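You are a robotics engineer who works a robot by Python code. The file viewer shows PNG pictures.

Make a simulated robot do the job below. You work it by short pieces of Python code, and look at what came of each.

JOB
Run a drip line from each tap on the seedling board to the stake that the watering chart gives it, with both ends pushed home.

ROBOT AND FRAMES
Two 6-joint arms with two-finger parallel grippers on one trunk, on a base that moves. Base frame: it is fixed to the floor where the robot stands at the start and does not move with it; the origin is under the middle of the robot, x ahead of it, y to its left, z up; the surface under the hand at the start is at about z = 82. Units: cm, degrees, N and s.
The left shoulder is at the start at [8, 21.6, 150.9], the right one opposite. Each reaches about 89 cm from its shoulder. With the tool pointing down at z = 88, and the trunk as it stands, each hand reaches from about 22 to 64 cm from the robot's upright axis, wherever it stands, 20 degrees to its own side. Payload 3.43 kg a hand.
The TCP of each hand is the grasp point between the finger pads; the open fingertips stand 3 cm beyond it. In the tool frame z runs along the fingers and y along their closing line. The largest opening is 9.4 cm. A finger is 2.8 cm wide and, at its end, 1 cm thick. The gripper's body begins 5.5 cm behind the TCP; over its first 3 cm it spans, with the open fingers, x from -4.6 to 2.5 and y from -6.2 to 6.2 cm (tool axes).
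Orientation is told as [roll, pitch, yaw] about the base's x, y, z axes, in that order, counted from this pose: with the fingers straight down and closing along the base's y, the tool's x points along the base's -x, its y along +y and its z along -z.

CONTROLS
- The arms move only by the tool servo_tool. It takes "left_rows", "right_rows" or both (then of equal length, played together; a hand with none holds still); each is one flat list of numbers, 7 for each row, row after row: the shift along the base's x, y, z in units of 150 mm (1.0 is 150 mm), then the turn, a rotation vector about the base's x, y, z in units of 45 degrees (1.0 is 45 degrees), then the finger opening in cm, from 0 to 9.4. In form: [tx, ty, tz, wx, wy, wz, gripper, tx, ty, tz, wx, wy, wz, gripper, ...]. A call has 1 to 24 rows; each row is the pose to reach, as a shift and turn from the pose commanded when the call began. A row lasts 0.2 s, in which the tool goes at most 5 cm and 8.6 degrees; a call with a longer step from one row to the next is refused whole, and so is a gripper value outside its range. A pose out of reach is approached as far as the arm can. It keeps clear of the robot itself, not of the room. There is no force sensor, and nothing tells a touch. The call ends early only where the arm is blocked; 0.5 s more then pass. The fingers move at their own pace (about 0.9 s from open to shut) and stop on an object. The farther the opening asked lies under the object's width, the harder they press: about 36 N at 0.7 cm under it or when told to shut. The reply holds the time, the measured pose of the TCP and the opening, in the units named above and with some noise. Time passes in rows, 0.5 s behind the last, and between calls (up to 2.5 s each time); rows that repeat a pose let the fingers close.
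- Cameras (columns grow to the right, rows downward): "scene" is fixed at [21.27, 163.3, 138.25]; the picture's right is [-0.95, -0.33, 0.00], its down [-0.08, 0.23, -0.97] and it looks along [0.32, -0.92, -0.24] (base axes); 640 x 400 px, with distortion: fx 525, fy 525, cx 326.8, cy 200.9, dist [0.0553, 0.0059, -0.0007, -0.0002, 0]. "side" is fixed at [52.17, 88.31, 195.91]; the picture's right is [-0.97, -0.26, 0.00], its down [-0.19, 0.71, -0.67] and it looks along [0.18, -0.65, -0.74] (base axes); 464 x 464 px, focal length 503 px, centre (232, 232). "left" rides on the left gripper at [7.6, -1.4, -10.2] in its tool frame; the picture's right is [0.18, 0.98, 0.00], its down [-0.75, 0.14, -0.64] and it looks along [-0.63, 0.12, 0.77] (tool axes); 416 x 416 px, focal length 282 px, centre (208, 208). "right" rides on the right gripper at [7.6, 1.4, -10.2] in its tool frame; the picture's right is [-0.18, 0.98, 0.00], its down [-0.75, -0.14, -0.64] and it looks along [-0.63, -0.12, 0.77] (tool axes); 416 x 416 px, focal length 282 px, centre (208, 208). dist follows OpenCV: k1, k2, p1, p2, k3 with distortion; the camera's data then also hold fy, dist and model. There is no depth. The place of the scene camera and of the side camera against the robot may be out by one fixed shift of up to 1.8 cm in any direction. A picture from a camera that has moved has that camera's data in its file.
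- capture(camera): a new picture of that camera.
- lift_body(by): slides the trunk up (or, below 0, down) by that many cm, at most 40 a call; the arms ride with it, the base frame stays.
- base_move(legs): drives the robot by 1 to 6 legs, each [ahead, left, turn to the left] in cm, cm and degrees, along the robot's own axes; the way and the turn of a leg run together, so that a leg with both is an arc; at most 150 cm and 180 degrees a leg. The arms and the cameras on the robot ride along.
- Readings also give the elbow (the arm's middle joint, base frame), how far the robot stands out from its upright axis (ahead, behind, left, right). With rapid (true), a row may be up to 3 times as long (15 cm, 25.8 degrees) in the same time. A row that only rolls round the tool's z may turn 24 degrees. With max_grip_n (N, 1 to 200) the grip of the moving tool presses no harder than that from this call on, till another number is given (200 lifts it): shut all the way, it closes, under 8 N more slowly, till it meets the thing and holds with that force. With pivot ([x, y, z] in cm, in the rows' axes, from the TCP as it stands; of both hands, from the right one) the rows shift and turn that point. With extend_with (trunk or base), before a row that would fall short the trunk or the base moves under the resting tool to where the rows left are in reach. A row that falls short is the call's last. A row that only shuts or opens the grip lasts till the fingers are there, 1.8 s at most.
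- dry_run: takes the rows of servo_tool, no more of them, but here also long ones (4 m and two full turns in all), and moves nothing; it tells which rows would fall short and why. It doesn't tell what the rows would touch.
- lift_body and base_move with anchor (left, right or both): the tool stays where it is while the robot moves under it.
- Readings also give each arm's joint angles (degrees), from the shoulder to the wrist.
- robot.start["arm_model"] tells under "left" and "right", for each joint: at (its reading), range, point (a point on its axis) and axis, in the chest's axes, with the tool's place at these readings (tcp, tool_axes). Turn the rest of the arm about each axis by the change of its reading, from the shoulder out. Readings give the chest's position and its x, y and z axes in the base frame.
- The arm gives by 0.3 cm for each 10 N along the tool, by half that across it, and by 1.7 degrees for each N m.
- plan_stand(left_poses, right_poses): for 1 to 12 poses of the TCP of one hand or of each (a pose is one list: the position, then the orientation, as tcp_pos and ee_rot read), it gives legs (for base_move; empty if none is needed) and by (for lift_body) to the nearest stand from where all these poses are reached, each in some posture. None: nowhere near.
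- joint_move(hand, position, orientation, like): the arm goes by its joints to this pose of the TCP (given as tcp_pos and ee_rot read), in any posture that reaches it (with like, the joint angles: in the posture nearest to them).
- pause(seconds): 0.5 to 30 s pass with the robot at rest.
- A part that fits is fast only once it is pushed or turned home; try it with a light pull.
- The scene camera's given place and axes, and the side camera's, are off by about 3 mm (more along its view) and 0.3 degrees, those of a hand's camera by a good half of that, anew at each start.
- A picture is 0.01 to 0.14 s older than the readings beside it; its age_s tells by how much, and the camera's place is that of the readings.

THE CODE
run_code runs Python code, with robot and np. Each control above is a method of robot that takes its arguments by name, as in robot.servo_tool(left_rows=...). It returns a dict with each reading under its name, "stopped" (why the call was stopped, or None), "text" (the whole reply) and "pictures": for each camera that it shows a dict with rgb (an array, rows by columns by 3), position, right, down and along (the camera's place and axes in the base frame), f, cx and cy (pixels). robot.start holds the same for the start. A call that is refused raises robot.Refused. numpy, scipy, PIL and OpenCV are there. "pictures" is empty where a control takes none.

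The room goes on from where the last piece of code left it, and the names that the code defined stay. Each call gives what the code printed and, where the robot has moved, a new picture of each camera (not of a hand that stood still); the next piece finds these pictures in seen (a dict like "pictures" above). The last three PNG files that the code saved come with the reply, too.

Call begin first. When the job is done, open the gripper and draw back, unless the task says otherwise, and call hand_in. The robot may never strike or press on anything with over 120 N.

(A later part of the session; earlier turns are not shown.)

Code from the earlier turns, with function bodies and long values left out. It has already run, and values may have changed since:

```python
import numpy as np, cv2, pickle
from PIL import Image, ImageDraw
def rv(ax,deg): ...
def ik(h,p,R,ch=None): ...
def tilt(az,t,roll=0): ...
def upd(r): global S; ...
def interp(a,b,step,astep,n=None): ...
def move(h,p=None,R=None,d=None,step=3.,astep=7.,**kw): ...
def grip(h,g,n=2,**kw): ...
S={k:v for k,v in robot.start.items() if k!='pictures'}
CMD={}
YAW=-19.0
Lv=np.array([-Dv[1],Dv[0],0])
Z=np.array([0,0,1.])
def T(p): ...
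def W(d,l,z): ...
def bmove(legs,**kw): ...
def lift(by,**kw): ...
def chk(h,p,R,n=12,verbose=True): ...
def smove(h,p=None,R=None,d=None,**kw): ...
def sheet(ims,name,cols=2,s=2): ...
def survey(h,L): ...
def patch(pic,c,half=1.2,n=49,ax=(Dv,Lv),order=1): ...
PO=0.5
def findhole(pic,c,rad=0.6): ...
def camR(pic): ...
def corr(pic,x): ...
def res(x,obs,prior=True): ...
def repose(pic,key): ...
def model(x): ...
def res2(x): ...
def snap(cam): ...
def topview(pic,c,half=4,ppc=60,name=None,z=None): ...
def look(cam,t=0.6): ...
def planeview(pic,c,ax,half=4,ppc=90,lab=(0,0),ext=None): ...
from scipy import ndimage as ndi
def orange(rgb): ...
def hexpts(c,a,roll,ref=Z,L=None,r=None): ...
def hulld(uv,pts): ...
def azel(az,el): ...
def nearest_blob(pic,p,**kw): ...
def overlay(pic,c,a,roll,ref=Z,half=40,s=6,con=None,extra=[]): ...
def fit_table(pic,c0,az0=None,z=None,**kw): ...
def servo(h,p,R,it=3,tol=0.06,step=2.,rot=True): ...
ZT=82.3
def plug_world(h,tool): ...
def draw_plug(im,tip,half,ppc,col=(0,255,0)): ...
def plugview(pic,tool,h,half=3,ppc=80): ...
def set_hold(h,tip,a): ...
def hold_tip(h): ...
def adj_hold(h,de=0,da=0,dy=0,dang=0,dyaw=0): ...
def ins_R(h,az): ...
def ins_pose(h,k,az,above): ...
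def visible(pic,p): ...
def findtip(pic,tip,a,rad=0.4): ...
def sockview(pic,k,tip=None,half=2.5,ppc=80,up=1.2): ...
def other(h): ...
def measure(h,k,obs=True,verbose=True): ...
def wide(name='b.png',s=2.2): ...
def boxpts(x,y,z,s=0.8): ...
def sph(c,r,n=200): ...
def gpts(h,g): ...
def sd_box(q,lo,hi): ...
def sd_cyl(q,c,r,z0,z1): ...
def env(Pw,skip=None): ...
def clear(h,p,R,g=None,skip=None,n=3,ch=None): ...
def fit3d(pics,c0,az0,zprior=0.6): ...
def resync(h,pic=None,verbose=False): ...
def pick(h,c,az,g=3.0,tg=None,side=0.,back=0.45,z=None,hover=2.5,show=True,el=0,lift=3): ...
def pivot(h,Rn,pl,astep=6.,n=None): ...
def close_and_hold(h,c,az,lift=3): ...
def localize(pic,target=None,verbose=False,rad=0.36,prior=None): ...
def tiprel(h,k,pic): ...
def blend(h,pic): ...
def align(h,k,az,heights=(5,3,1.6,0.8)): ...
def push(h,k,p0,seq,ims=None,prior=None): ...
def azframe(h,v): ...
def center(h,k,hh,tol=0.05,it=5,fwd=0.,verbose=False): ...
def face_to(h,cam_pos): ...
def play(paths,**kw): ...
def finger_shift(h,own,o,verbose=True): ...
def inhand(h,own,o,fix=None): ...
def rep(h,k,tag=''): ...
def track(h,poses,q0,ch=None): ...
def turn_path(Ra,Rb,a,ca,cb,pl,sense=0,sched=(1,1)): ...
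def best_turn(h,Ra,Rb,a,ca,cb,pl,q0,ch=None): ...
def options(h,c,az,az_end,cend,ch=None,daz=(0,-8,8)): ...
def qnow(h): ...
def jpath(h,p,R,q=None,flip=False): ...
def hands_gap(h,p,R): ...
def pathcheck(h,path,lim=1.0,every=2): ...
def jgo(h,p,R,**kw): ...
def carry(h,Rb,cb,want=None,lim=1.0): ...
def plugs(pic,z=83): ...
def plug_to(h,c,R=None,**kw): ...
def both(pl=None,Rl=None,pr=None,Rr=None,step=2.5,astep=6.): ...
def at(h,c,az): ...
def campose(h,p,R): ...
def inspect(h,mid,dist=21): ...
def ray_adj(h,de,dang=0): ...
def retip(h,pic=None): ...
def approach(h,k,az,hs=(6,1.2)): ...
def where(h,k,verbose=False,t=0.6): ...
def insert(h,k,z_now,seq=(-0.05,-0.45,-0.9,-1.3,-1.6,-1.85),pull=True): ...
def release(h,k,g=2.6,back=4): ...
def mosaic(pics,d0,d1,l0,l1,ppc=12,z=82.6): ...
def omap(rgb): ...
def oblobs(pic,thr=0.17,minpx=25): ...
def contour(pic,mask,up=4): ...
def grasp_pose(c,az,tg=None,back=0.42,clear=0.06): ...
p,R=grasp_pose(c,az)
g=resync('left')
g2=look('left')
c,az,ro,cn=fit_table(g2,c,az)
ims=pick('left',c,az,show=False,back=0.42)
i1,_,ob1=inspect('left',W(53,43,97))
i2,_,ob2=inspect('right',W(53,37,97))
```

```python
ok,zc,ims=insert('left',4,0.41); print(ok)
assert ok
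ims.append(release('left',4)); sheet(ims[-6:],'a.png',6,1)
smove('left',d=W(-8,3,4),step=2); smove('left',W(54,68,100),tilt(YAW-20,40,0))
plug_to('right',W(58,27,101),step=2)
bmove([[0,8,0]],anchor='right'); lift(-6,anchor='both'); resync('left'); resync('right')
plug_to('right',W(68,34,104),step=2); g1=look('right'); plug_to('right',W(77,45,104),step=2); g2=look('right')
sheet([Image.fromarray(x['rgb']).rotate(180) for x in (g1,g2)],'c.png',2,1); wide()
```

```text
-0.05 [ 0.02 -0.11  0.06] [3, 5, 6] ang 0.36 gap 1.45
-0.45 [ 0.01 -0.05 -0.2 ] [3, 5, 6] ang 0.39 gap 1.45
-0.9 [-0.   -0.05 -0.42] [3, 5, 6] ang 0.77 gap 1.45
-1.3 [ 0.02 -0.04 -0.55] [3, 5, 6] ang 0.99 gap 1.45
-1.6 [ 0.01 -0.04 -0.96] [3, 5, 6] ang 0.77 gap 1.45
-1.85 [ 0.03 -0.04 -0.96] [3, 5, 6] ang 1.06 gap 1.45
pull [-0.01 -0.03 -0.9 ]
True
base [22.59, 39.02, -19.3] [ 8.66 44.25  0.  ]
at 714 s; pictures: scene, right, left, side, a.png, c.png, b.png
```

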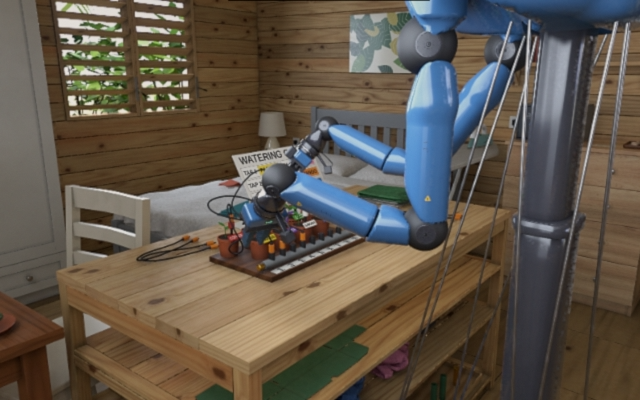

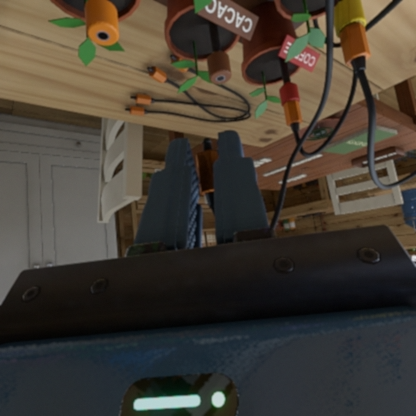

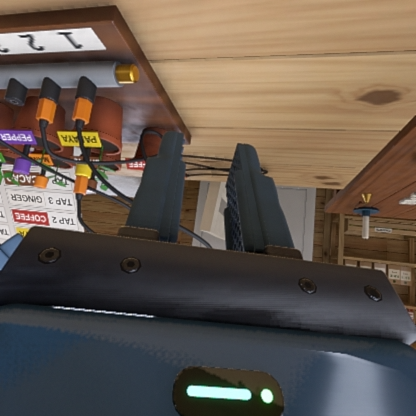

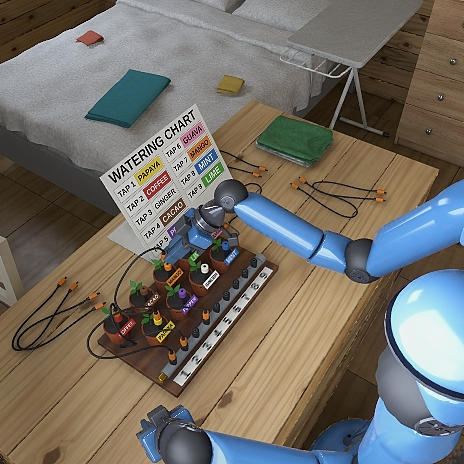

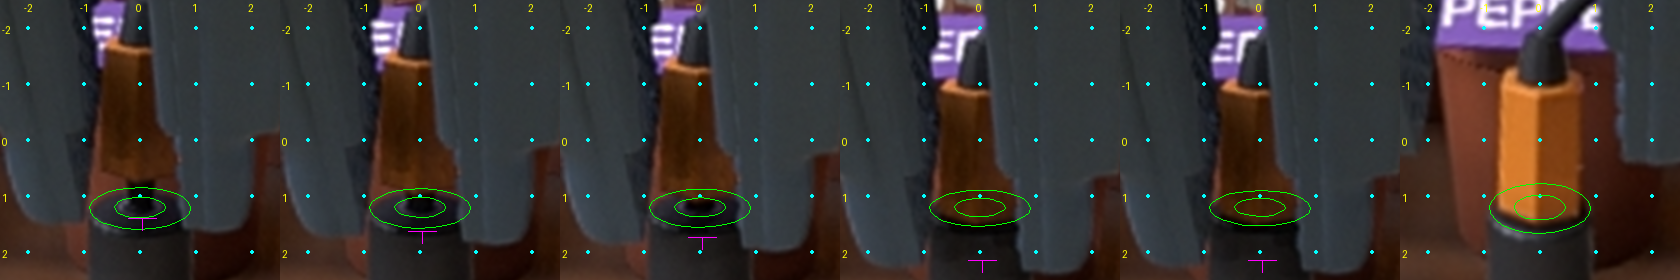

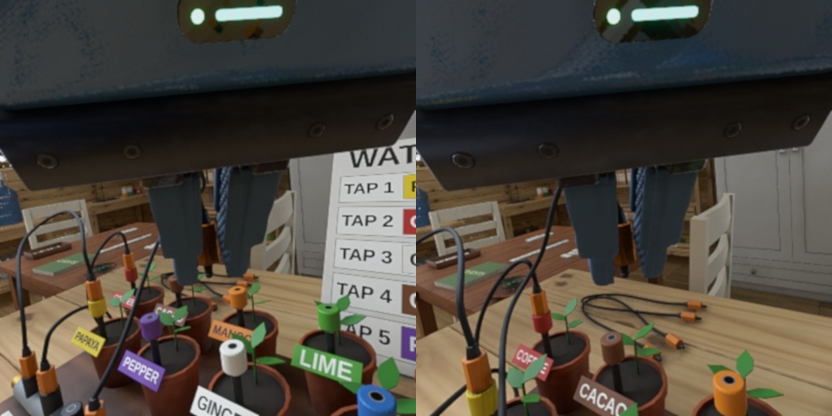

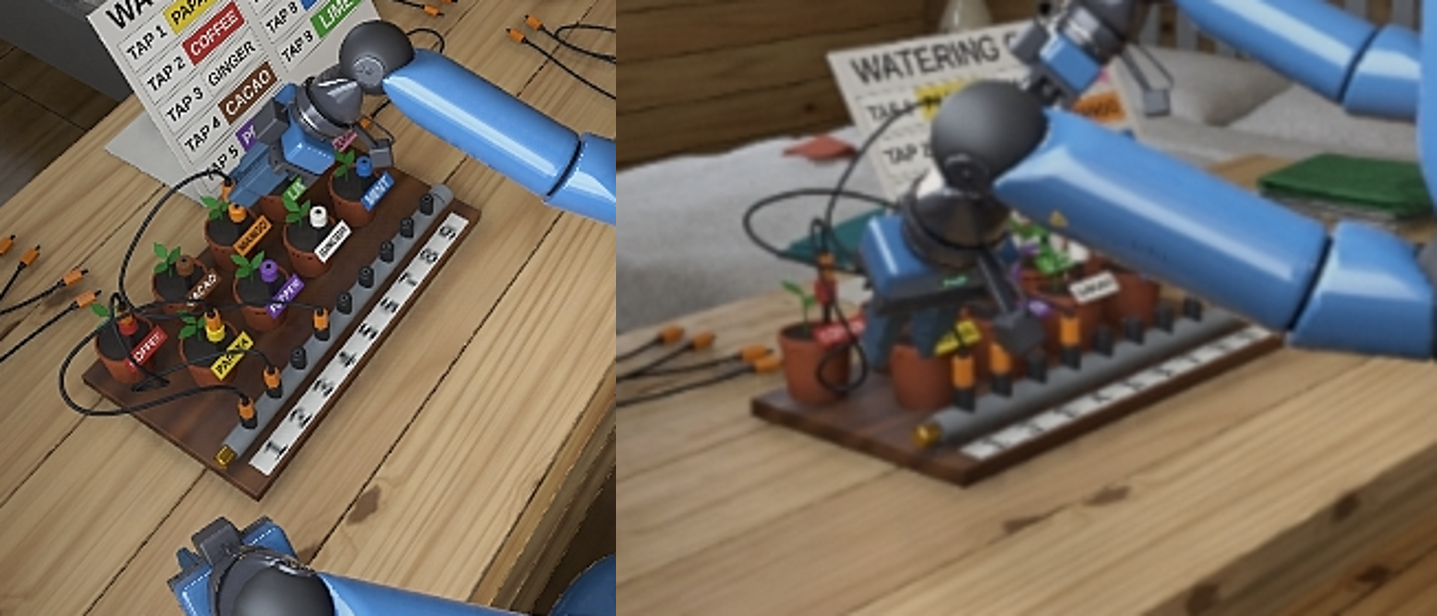

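```python
retip('right',g2)
sheet(approach('right','cacao',45)+[plugview(g2,g2['tool'],'right',2.5,80)[0]],'a.png',4,1)
```

```text
right own tip [0.03 0.08] 0.54
reach [-18.  34.   0.  56.  23. -54. -35.] 41 clear [(1.8, 'finger', 'pot cacao'), (4.1, 'cam', 'ginger'), (4.5, 'finger', 'mango')] hands 28.7
 fwd,left,up [-0.07 -0.14  1.41] ['cacao']
 fwd,left,up [ 0.02 -0.    0.27] ['cacao']
at 719 s; pictures: scene, right, side, a.png
```

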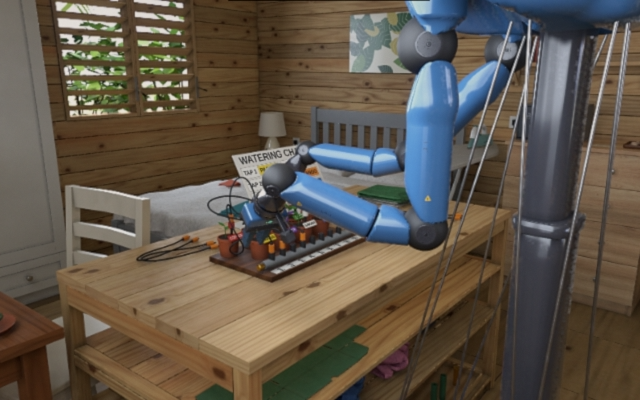

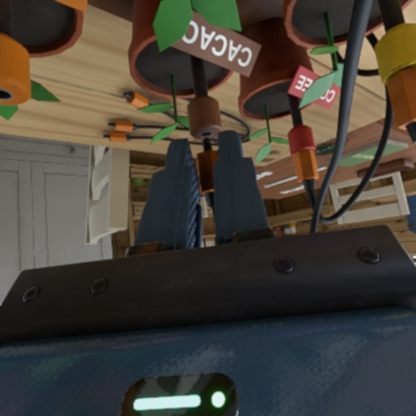

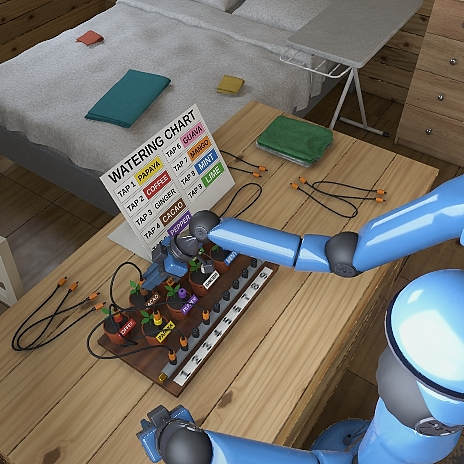

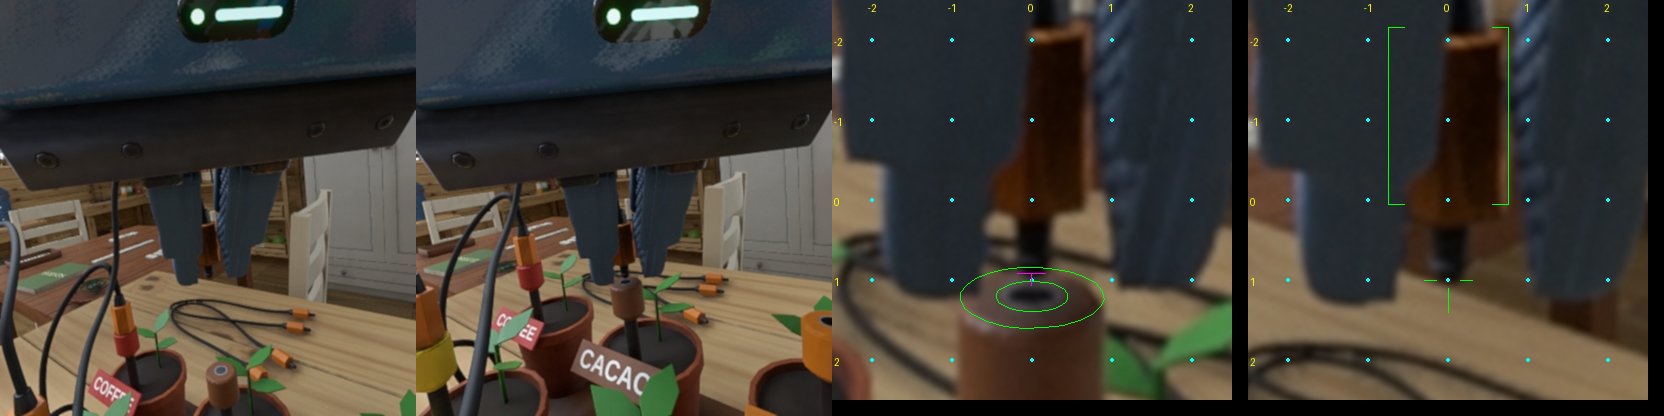

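```python
ok,zc,ims=insert('right','cacao',0.27); print(ok)
if ok:
    ims.append(release('right','cacao'))
    smove('right',d=W(-8,-10,5),step=2); smove('right',W(56,20,102),tilt(YAW+30,35,0)); g=resync('right')
sheet(ims[-6:],'a.png',6,1); wide()
```

```text
-0.05 [ 0.03 -0.04  0.13] [] ang 0.17 gap 1.37
-0.45 [ 0.04  0.04 -0.22] [] ang 0.17 gap 1.37
-0.9 [-0.09  0.   -0.45] [] ang 0.54 gap 1.37
-1.3 [ 0.01 -0.08 -0.46] [] ang 0.75 gap 1.37
-1.6 [ 0.04 -0.03 -0.86] [] ang 0.65 gap 1.35
-1.85 [ 0.06  0.04 -0.98] ['pepper'] ang 1.05 gap 1.35
pull [-0.02  0.04 -0.95]
True
at 735 s; pictures: scene, right, side, a.png, b.png
```

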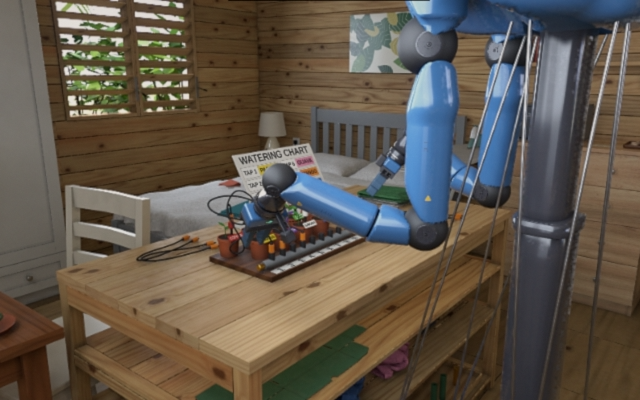

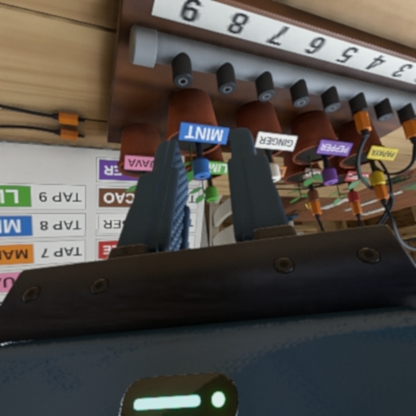

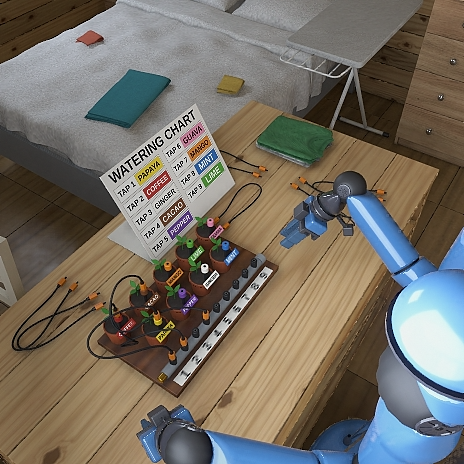

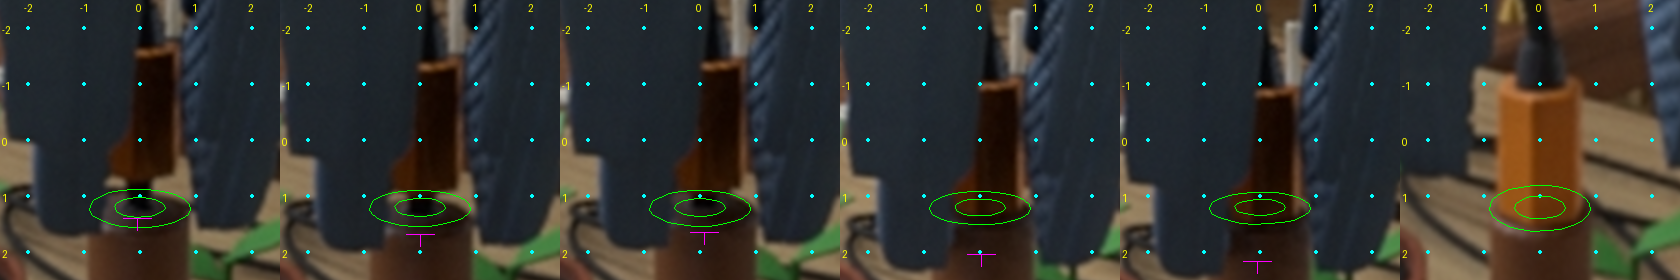

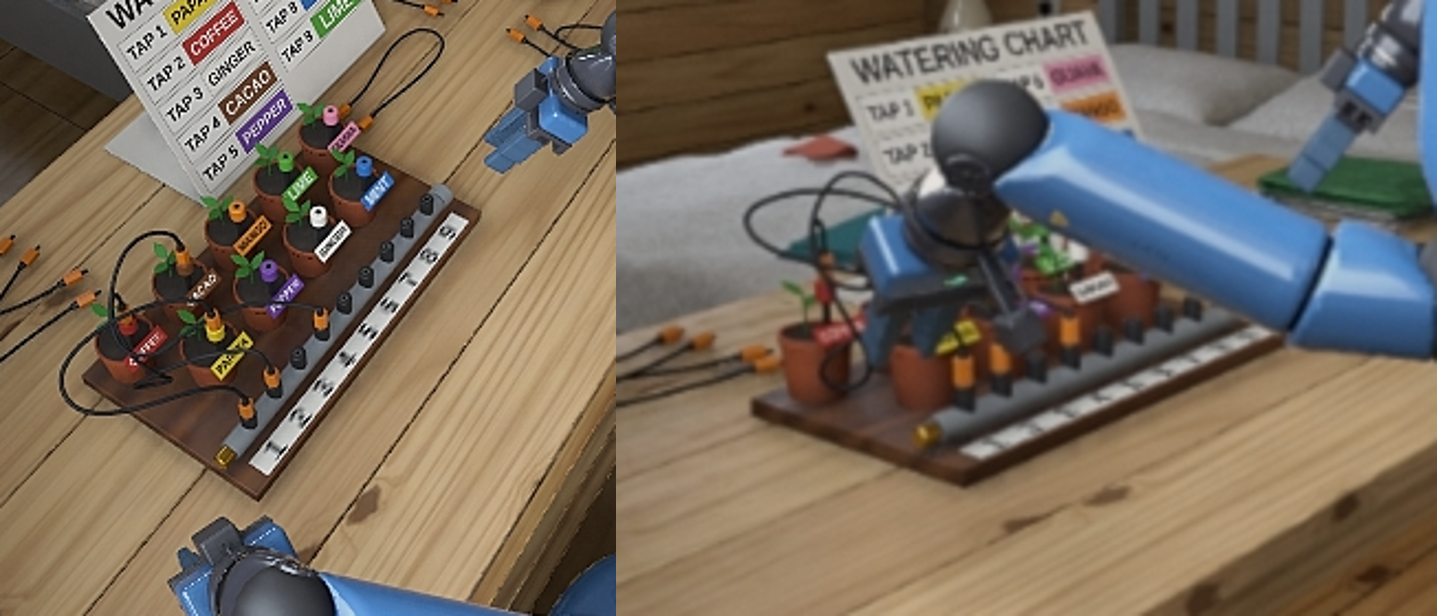

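```python
def stands(h,c,az,az_end,tg=50,ds=(9,),ls=None,hs=(150.8,146,142,138,133,128,122,116),top=5):
    out=[]; p,R=grasp_pose(c,az,tg)
    for d in ds:
      for l in (ls if ls is not None else np.arange(T(c)[1]-45,T(c)[1]+45,5)):
        for hz in hs:
            ch=(W(d,l,hz),rv(Z,YAW))
            for q,m in ik(h,p,R,ch):
                if q[5]>0: continue
                w,b,qs=track(h,interp((p,R),(p+Z*7,R),3.5,5),q,ch)
                if b<30: out.append((round(min(w,m)),d,round(l),hz,np.round(q).tolist()))
    out.sort(key=lambda t:-t[0]); return out[:top]
for nm,h,c_,a_ in [('L7L','left',W(47.3,-23.7,83),200),('L7R','right',W(48,-27.5,83),190),('L6L','left',W(72.9,-16,83),-10),('L6L','right',W(72.9,-16,83),-10),('L6R','left',W(72.1,-19.8,83),-10),('L8near','right',W(81.7,12.2,83),90),('L8near','left',W(81.7,12.2,83),90),('L9','right',W(86.5,-13.5,83),180)]:
    print(nm,h); 
    for x in stands(h,c_,YAW+a_,0,top=3): print('   ',x)
```

```text
L7L left
    (0, 9, -4, 133, [-37.0, 49.0, 0.0, 22.0, 41.0, -101.0, 54.0])
    (-3, 9, 6, 116, [-44.0, 61.0, 0.0, 30.0, 47.0, -110.0, 73.0])
    (-6, 9, -19, 142, [-24.0, 33.0, 0.0, 35.0, 33.0, -106.0, 42.0])
L7R right
    (-14, 9, 2, 146, [6.0, 34.0, 0.0, 26.0, -13.0, -108.0, -15.0])
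    (-15, 9, -2, 146, [0.0, 32.0, 0.0, 29.0, -9.0, -110.0, -10.0])
    (-15, 9, 12, 142, [18.0, 32.0, 0.0, 37.0, -23.0, -114.0, -28.0])
L6L left
    (43, 9, -61, 138, [34.0, 19.0, 0.0, 65.0, 42.0, -53.0, 119.0])
    (42, 9, -56, 142, [29.0, 16.0, 0.0, 62.0, 43.0, -45.0, 119.0])
    (40, 9, -51, 146, [23.0, 15.0, 0.0, 57.0, 46.0, -36.0, 118.0])
L6L right
    (45, 9, -21, 138, [-37.0, 23.0, 0.0, 60.0, -45.0, -54.0, -115.0])
    (44, 9, -26, 133, [-42.0, 28.0, 0.0, 61.0, -43.0, -61.0, -116.0])
    (43, 9, -16, 142, [-32.0, 20.0, 0.0, 58.0, -46.0, -46.0, -114.0])
L6R left
    (43, 9, -65, 138, [35.0, 18.0, 0.0, 67.0, 42.0, -54.0, 119.0])
    (42, 9, -60, 142, [30.0, 15.0, 0.0, 64.0, 43.0, -46.0, 119.0])
    (41, 9, -65, 142, [35.0, 20.0, 0.0, 56.0, 47.0, -48.0, 111.0])
L8near right
    (18, 9, 12, 116, [-4.0, 59.0, 0.0, 34.0, 50.0, -89.0, 95.0])
    (15, 9, 17, 116, [1.0, 58.0, 0.0, 35.0, 50.0, -93.0, 92.0])
    (14, 9, 7, 116, [-8.0, 61.0, 0.0, 29.0, 50.0, -84.0, 96.0])
L8near left
    (18, 9, -33, 116, [5.0, 60.0, 0.0, 33.0, -50.0, -88.0, -95.0])
    (16, 9, -28, 116, [1.0, 58.0, 0.0, 35.0, -50.0, -92.0, -93.0])
    (13, 9, -23, 116, [-4.0, 59.0, 0.0, 34.0, -50.0, -95.0, -90.0])
L9 right
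at 735 s; pictures: none, as the robot has not moved
```

```python
lift(7); resync('left'); resync('right')
smove('left',W(52,66,104),tilt(YAW,25,0)); smove('right',W(56,20,102),tilt(YAW,10,0))
bmove([[0,-42,0]]); resync('left'); resync('right')
grip('right',9.4,n=1)
smove('right',W(71,-21,96),tilt(YAW,0,0)); g=resync('right')
smove('right',W(54,-22,97),tilt(YAW,0,0)); g2=look('right')
sheet([topview(g,W(67,-21,82.7),6,50),mosaic([g,g2],42,78,-38,-2,ppc=16.6)],'a.png',2,1)
```

```text
base [8.3, -0.8, -19.4] [8.11 1.95 0.  ]
at 751 s; pictures: scene, right, left, side, a.png
```

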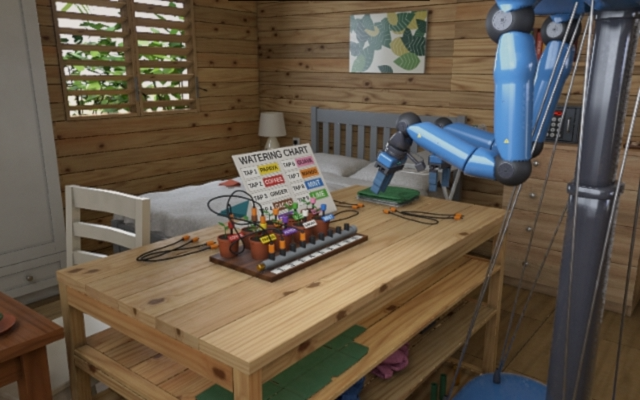

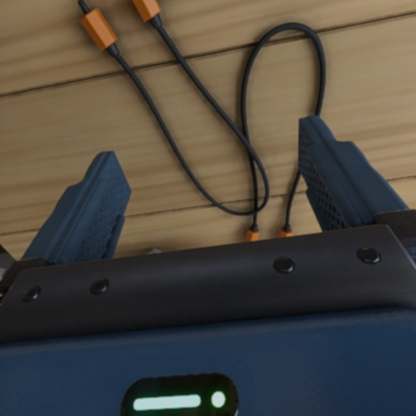

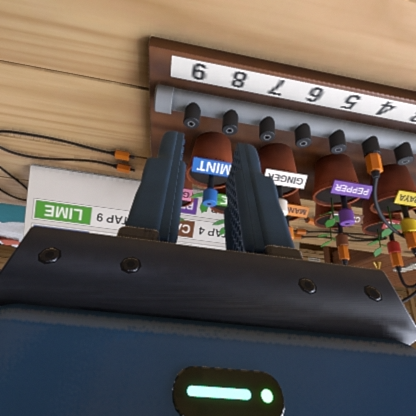

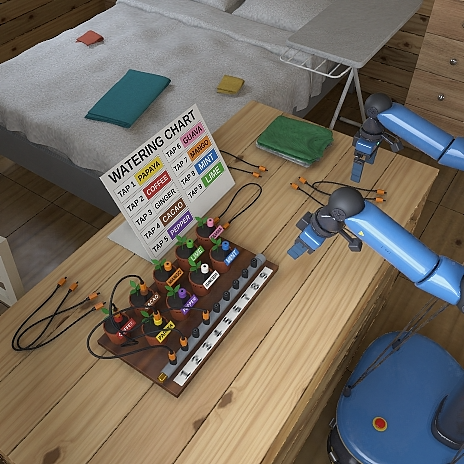

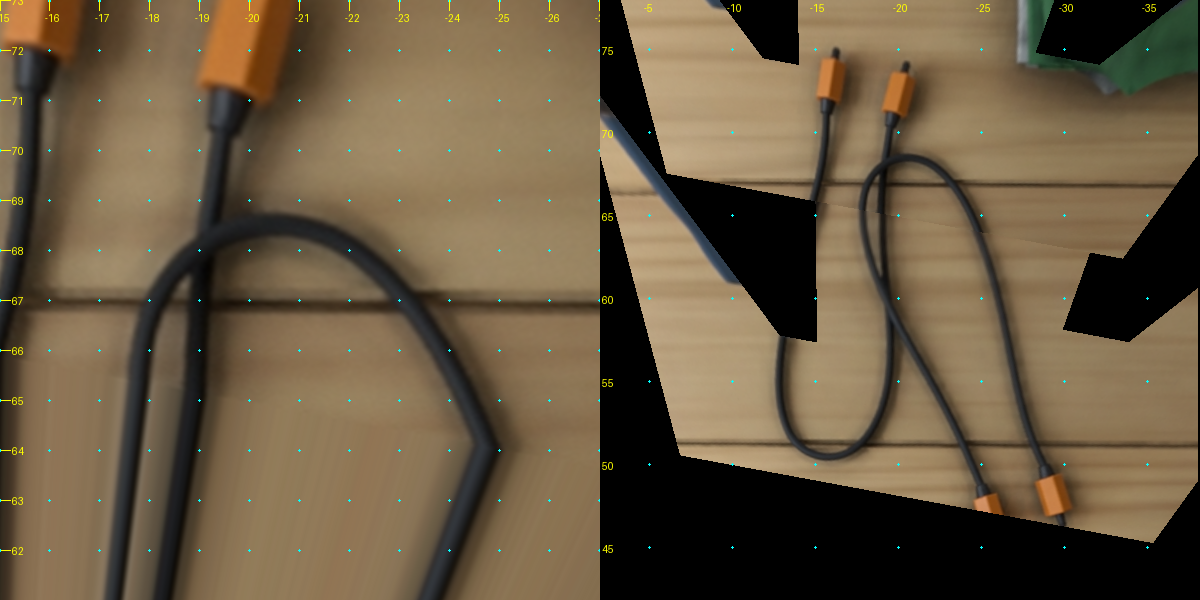

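```python
def grab_line(h,c,az,g=2.2,tl=0,taz=0,force=15):
    R=rv(azel(taz+90,0),-tl)@tilt(az,0,0); tipc=np.r_[c[:2],ZT+0.03+abs(np.sin(np.radians(tl)))*0.5]; p=tipc-R[:,2]*3
    grip(h,g,n=1); smove(h,p+Z*5,R,step=2); resync(h); smove(h,p+Z*1.5,R,step=1.5); a=look(h)
    move(h,p,step=0.8); b=look(h); gap=grip(h,0,n=4,max_grip_n=force); c_=look(h); print('gap',gap,S[h+'_finger_gap'],T(b['tool'][0]-p))
    return [Image.fromarray(x['rgb']).crop((110,70,310,250)).resize((333,300),Image.BICUBIC) for x in (a,b,c_)]
lift(-7); resync('left'); resync('right')
smove('right',W(66,-21,93),tilt(YAW+68,0,0))
ims=grab_line('right',W(68.2,-21.5,82.6),YAW+68)
smove('right',d=W(-3,-1,10),step=2)
ims.append(Image.fromarray(snap('side')['rgb']).crop((270,110,420,245)).resize((333,300),Image.BICUBIC))
sheet(ims,'a.png',4,1)
```

```text
gap 0.42 0.42 [-0.03 -0.11  0.11]
at 767 s; pictures: scene, right, left, side, a.png
```

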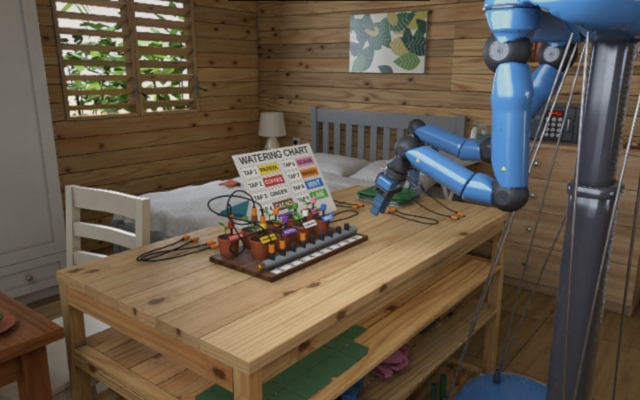

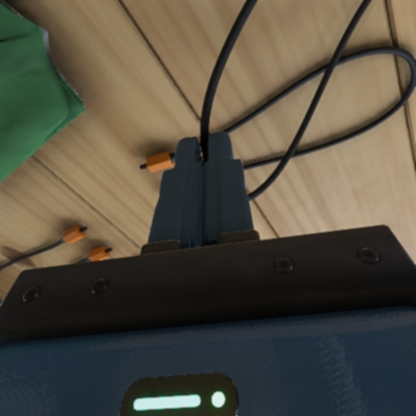

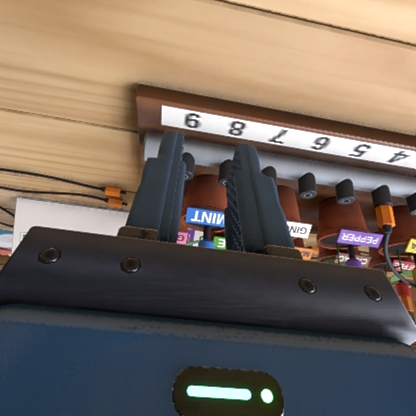

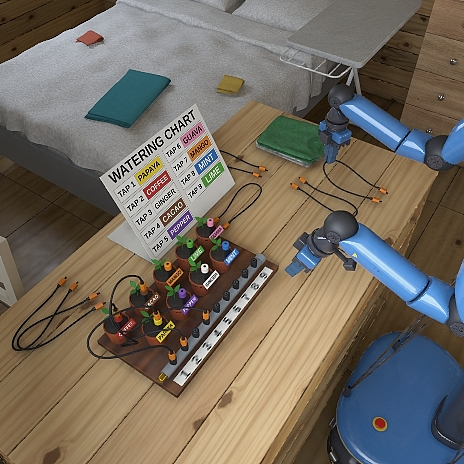

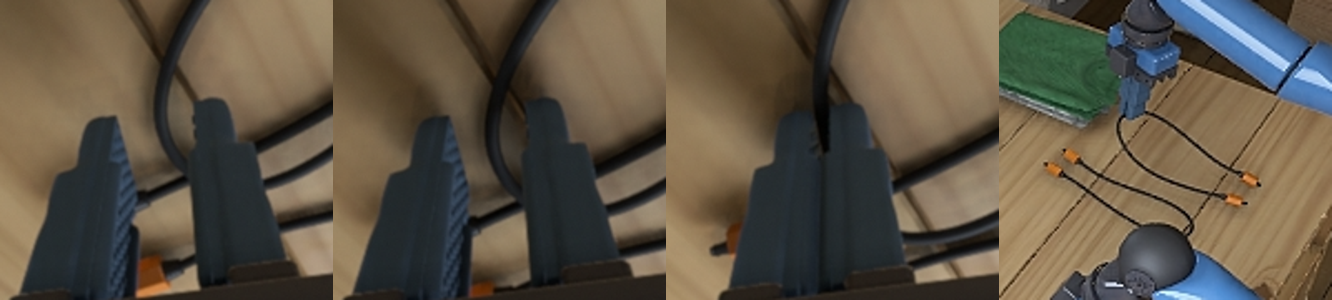

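```python
smove('left',W(52,30,104),tilt(YAW,25,0))
lift(7); resync('left'); resync('right')
smove('right',W(66,-23,112),step=1.5); upd(robot.pause(seconds=1.5))
def sidecrop(box,size=400): 
    return Image.fromarray(snap('side')['rgb']).crop(box).resize((size,int(size*(box[3]-box[1])/(box[2]-box[0]))),Image.BICUBIC)
def scenecrop(box,size=400): 
    return Image.fromarray(snap('scene')['rgb']).crop(box).resize((size,int(size*(box[3]-box[1])/(box[2]-box[0]))),Image.BICUBIC)
i1=sidecrop((270,40,464,234)); i2=scenecrop((350,100,490,240))
smove('right',W(66,-16,112),tilt(YAW-67,0,0),astep=4); upd(robot.pause(seconds=2))
sheet([i1,i2,sidecrop((270,40,464,234)),scenecrop((340,100,480,240))],'a.png',4,1)
```

```text
Traceback (most recent call last):
  File "code79", line 4, in <module>
    smove('right',W(66,-23,112),step=1.5); upd(robot.pause(seconds=1.5))
    ~~~~~^^^^^^^^^^^^^^^^^^^^^^^^^^^^^^^^
  File "code6", line 14, in smove
    if w<-0.5 or b>40: raise Exception(f'bad path {w} {b} {q}')
                       ^^^^^^^^^^^^^^^^^^^^^^^^^^^^^^^^^^^^^^^^
Exception: bad path -5.3 2.9 [   3.03   28.75    0.     91.66    0.04 -120.35  -71.6 ]
at 771 s; pictures: scene, right, left, side
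```

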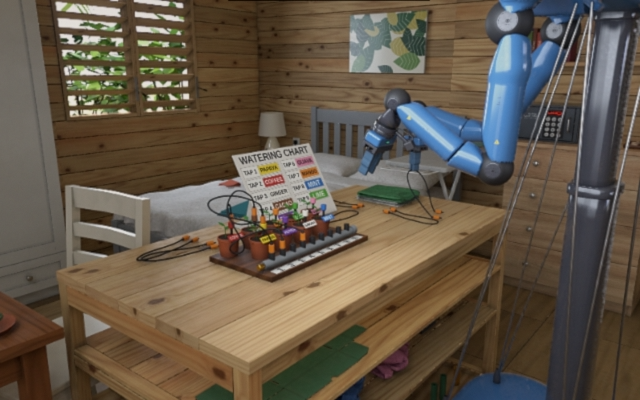

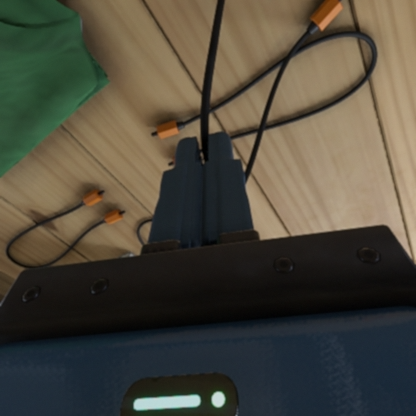

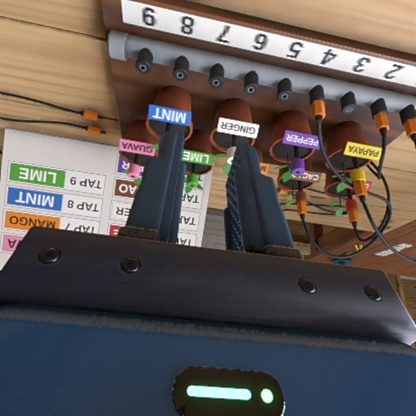

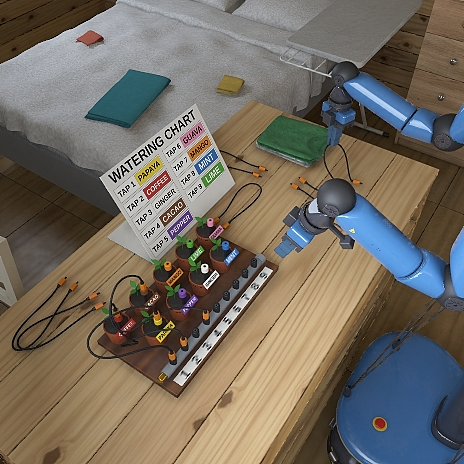

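```python
def lean(R,t): return rv(Lv,-t)@R
def sidecrop(box,size=400): 
    return Image.fromarray(snap('side')['rgb']).crop(box).resize((size,int(size*(box[3]-box[1])/(box[2]-box[0]))),Image.BICUBIC)
def scenecrop(box,size=400): 
    return Image.fromarray(snap('scene')['rgb']).crop(box).resize((size,int(size*(box[3]-box[1])/(box[2]-box[0]))),Image.BICUBIC)
smove('left',W(52,36,104),tilt(YAW,25,0))
smove('right',W(64,-23,112),lean(tilt(YAW+68,0,0),15),step=1.5); upd(robot.pause(seconds=1.5))
i1=sidecrop((270,40,464,234)); i2=scenecrop((350,100,490,240))
smove('right',W(64,-14,112),lean(tilt(YAW-67,0,0),15),astep=4); upd(robot.pause(seconds=2))
sheet([i1,i2,sidecrop((270,40,464,234)),scenecrop((340,100,480,240))],'a.png',4,1)
```

```text
at 786 s; pictures: scene, right, left, side, a.png
```

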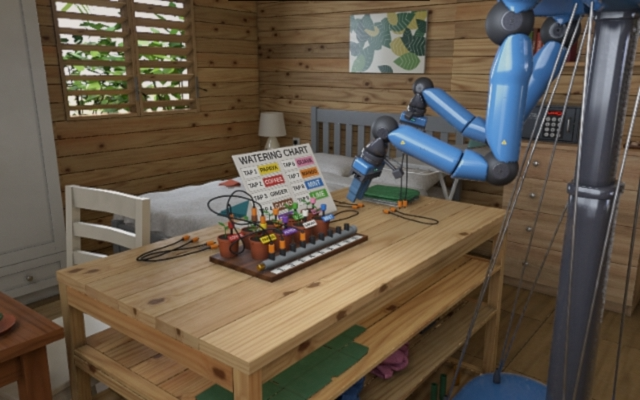

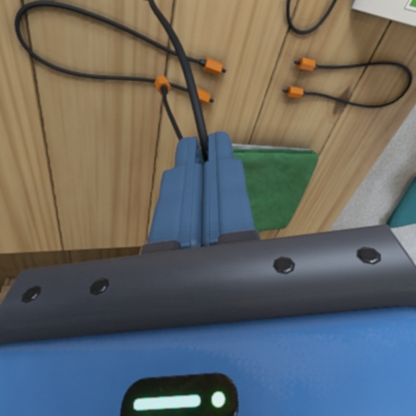

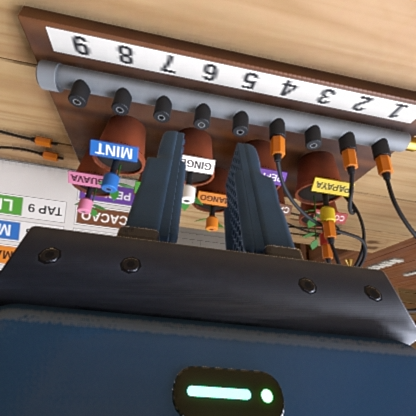

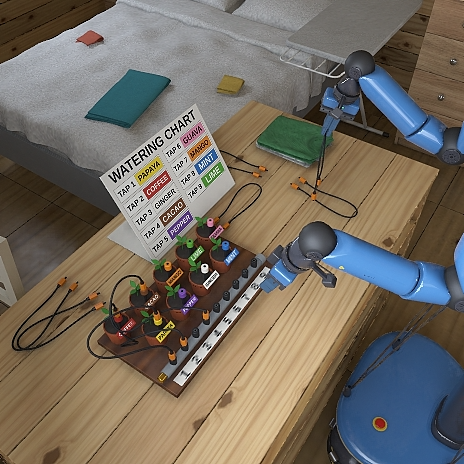

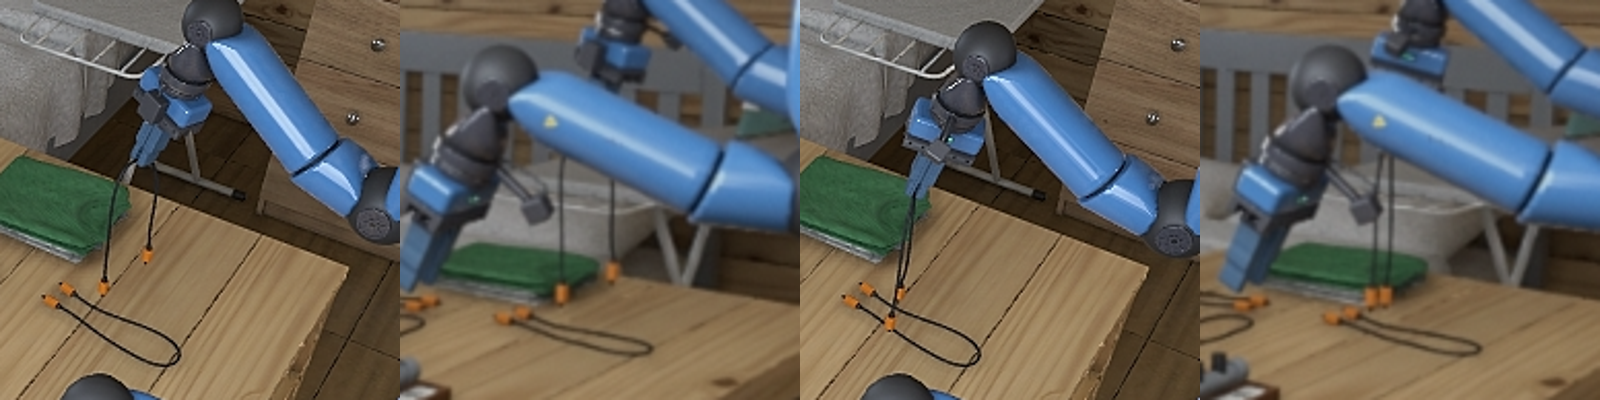

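```python
def tip_to(h,c,R=None,**kw):
    R=CMD[h][1] if R is None else R; return smove(h,np.array(c)-R[:,2]*3,R,**kw)
def lay(h,start,azp,yaw,z0=106.5,reach=21,leans=(22,0)):
    """lower the hanging line and draw its bend away, so the plugs end pointing to table-azimuth azp"""
    d=-azel(YAW+azp,0); path=[]
    for t in np.linspace(0,1,19):
        a=t*np.pi/2; c=np.r_[start[:2],0]+d*reach*np.sin(a)*1.04+Z*(ZT+0.5+(z0-ZT-0.5)*np.cos(a)); R=lean(tilt(YAW+yaw,0,0),leans[0]*np.cos(a)+leans[1]*(1-np.cos(a))); path.append((c-R[:,2]*3,R))
    print(track(h,path,qnow(h))[:2]); smove(h,*path[0],step=1.5); upd(robot.pause(seconds=1.5))
    w,b,_=track(h,path,qnow(h))
    if w<0: raise Exception('lay path')
    pathcheck(h,path[:-3]); play({h:path[1:]})
tip_to('right',W(52,-4,110),lean(tilt(YAW-30,0,0),25),step=1.5,astep=4)
bmove([[0,38,0]]); resync('left'); resync('right')
lay('right',W(51.5,36,0),58,-32)
grip('right',3.0,n=2,max_grip_n=200); smove('right',d=Z*8,step=2)
smove('right',W(52,34,99),tilt(YAW,3,0)); grip('right',9.4,n=1); g=resync('right'); print(plugs(g))
sheet([Image.fromarray(g['rgb']).rotate(180),sidecrop((170,210,390,430),416)],'a.png',2,1.2)
```

```text
base [21.12, 35.32, -19.3] [ 8.47 40.27  0.  ]
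(9.3, 5.6)
right path: clear (14.7, 'body', 'table') hands 19.2 tip z min 88.8
[([55.5, 34.4, 83.0], 57), ([56.1, 33.4, 83.0], 175), ([74.1, 38.0, 83.0], 28), ([74.0, 27.5, 83.0], 27)]
at 806 s; pictures: scene, right, left, side, a.png
```

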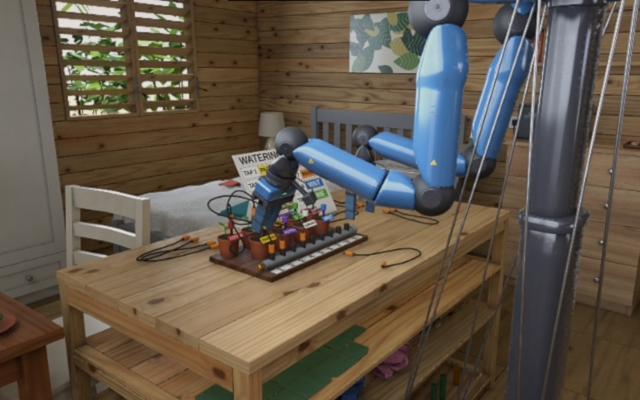

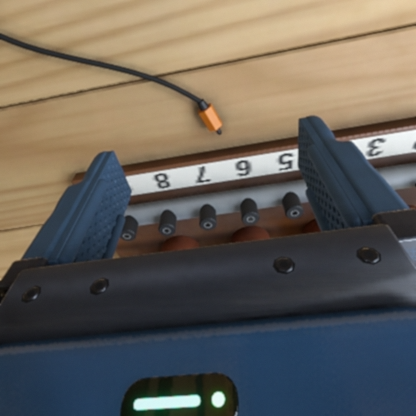

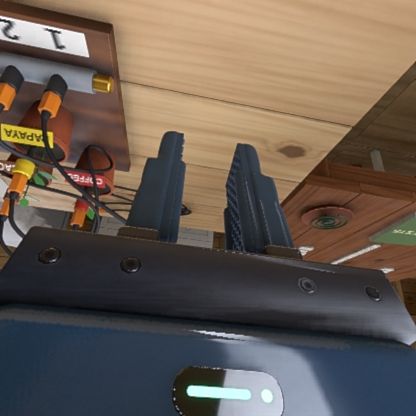

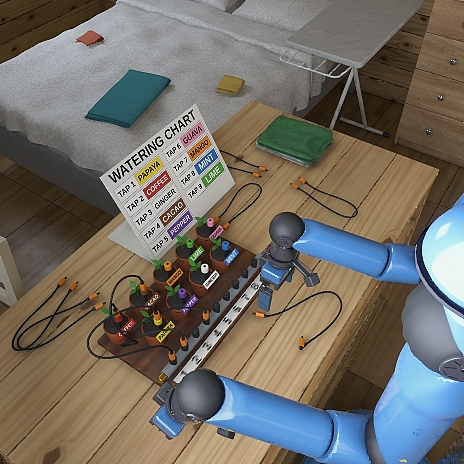

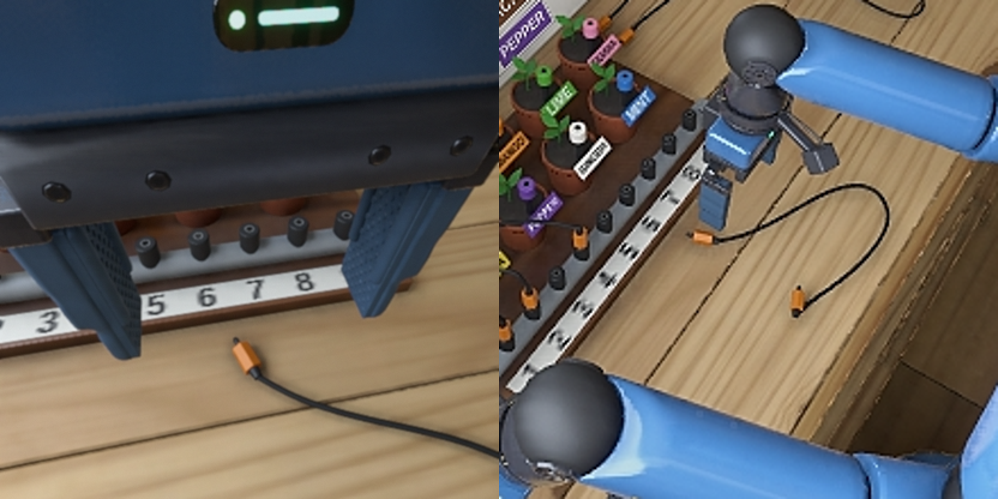

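```python
def oblobs(pic,thr=0.155,minpx=25):
    f=pic['rgb'].astype(float); m=(omap(f)>thr)&(f[...,2]<0.52*f[...,0])&(f[...,0]>80)&(f[...,1]>0.36*f[...,0])
    m=ndi.binary_opening(ndi.binary_closing(m)); lab,n=ndi.label(m); out=[]
    for i in range(1,n+1):
        yy,xx=np.nonzero(lab==i)
        if len(yy)>=minpx: out.append((xx.mean()+PO,yy.mean()+PO,len(yy),lab==i))
    return out
print(plugs(g)); cA,azA,ro,cn=fit_table(g,W(55.9,33.7,83),YAW+25); print(T(cA),azA-YAW)
i0=overlay(g,cA,azel(azA,0),ro,con=cn,half=30)
smove('right',W(45,35,93),tilt(YAW+20,3,0)); g=resync('right'); print(plugs(g))
b=[x for x in plugs(g) if x[0][0]<48][0]; cB,azB,ro,cn=fit_table(g,W(*b[0]),YAW+120); print(T(cB),azB-YAW)
sheet([i0,overlay(g,cB,azel(azB,0),ro,con=cn,half=30)],'a.png',2,1)
options('right',cB,azB,45,W(55,8,96),daz=(0,)); options('right',cA,azA,45,W(55,8,96),daz=(0,)); options('left',cA,azA,0,W(55,50,96),daz=(0,))
for x in stands('right',cB,azB,45,top=3): print(x)
```

```text
[([55.9, 33.8, 83.0], 383), ([74.1, 38.0, 83.0], 29), ([74.0, 27.5, 83.0], 27)]
[55.86 33.82 83.  ] 20.147872371426843
[([42.6, 35.1, 83.0], 869), ([55.9, 33.9, 83.0], 328), ([60.8, 17.6, 83.0], 55), ([60.8, 19.3, 83.0], 63)]
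[42.61 35.15 83.  ] 111.62031218798944
right daz 0 [  -1.    1.    0.   68. -134.   91. -119.] m 24 7.9 []
right daz 0 [ -1.   1.   0.  68.  46. -91.  61.] m 24 7.9 [(1.6, 113, (1, 2)), (-4.4, 113, (1, 1))]
left daz 0 [-56.  17.   0.  47. 124.  63. 103.] m 32 33.2 []
left daz 0 [-56.  17.   0.  47. -56. -63. -77.] m 32 35.6 [(12.8, 159, (1, 2)), (8.7, 159, (1, 1))]
(40, 9, 5, 138, [-48.0, 21.0, 0.0, 63.0, 49.0, -66.0, 103.0])
(40, 9, 10, 142, [-43.0, 16.0, 0.0, 63.0, 51.0, -66.0, 95.0])
(40, 9, 15, 146, [-38.0, 13.0, 0.0, 60.0, 53.0, -66.0, 87.0])
at 808 s; pictures: scene, right, side, a.png
```

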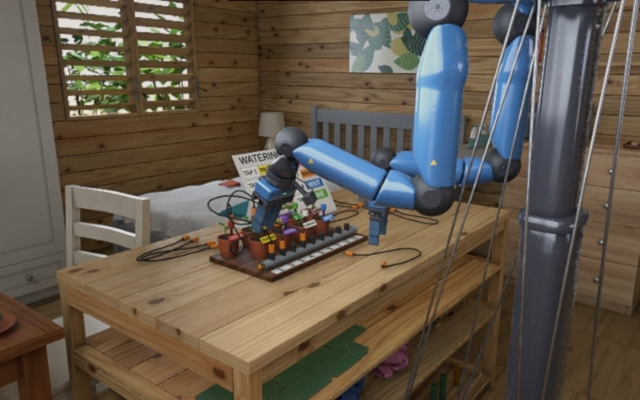

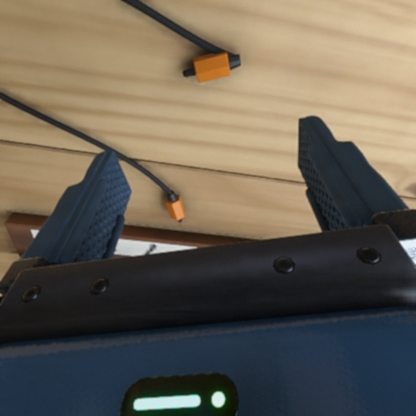

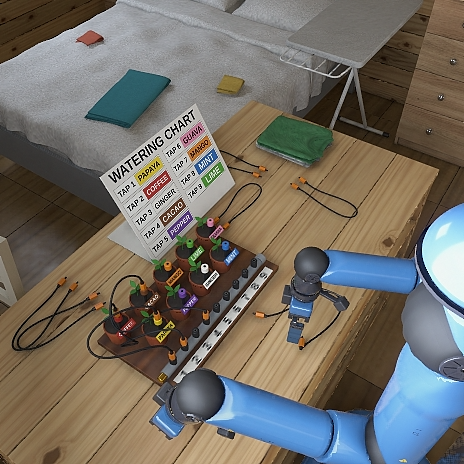

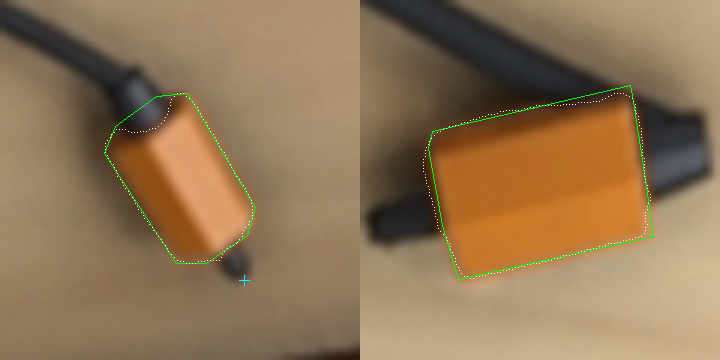

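```python
smove('right',W(52,8,102),tilt(YAW,15,0))
p,R=grasp_pose(cA,azA); grip('left',3.4,n=1); smove('left',W(52,56,101),tilt(YAW,10,0)); 
jgo('left',p+Z*9,R)
ims=pick('left',cA,azA,show=False,back=0.42)
smove('left',d=W(-1,3,7),step=2)
print(carry('left',ins_R('left',0),W(54,56,96)))
plug_to('left',W(53,72,94),step=1.5)
smove('right',W(47,36,95),tilt(YAW+20,3,0)); g=resync('right'); print(plugs(g))
sheet(ims+[Image.fromarray(g['rgb']).rotate(180).resize((300,300))],'a.png',5,1); wide()
```

```text
left path: clear (5.5, 'finger', 4) hands 9.1 tip z min 91.4
hover fit [56.09 33.83 83.  ] 20.3
clear [(1.3, 'finger', 'board'), (3.1, 'body', 'table'), (5.5, 'finger', 'pipe')]
down err [-0.   -0.09 -0.02] 0.03 -0.7
gap 1.46 1.46 tip found [0.05 0.08] 0.61
hold (array([-0.63, -0.05,  2.96]), array([0.64, 0.  , 0.77]))
[(13.3, 160, (1, 2)), (8.9, 160, (1, 1)), (3.9, 160, (2, 1))]
left path: clear (8.4, 'finger', 4) hands 10.6 tip z min 92.4
160
MSG ["left hand out of reach, approached as far as the arm can: row 11 (row 11: the arm would meet the robot's body; short by 0.5 cm and 0.0 degrees)"]
STOPPED None []
Traceback (most recent call last):
  File "code83", line 8, in <module>
    plug_to('left',W(53,72,94),step=1.5)
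    ~~~~~~~^^^^^^^^^^^^^^^^^^^^^^^^^^^^^
  File "code54", line 3, in plug_to
    R=CMD[h][1] if R is None else R; return smove(h,np.array(c)-R@HOLD[h][0],R,**kw)
                                            ~~~~~^^^^^^^^^^^^^^^^^^^^^^^^^^^^^^^^^^^
  File "code6", line 15, in smove
    return move(h,p,R,**kw)
  File "code43", line 15, in play
    raise Stop()
Stop
at 847 s; pictures: scene, right, left, side
```

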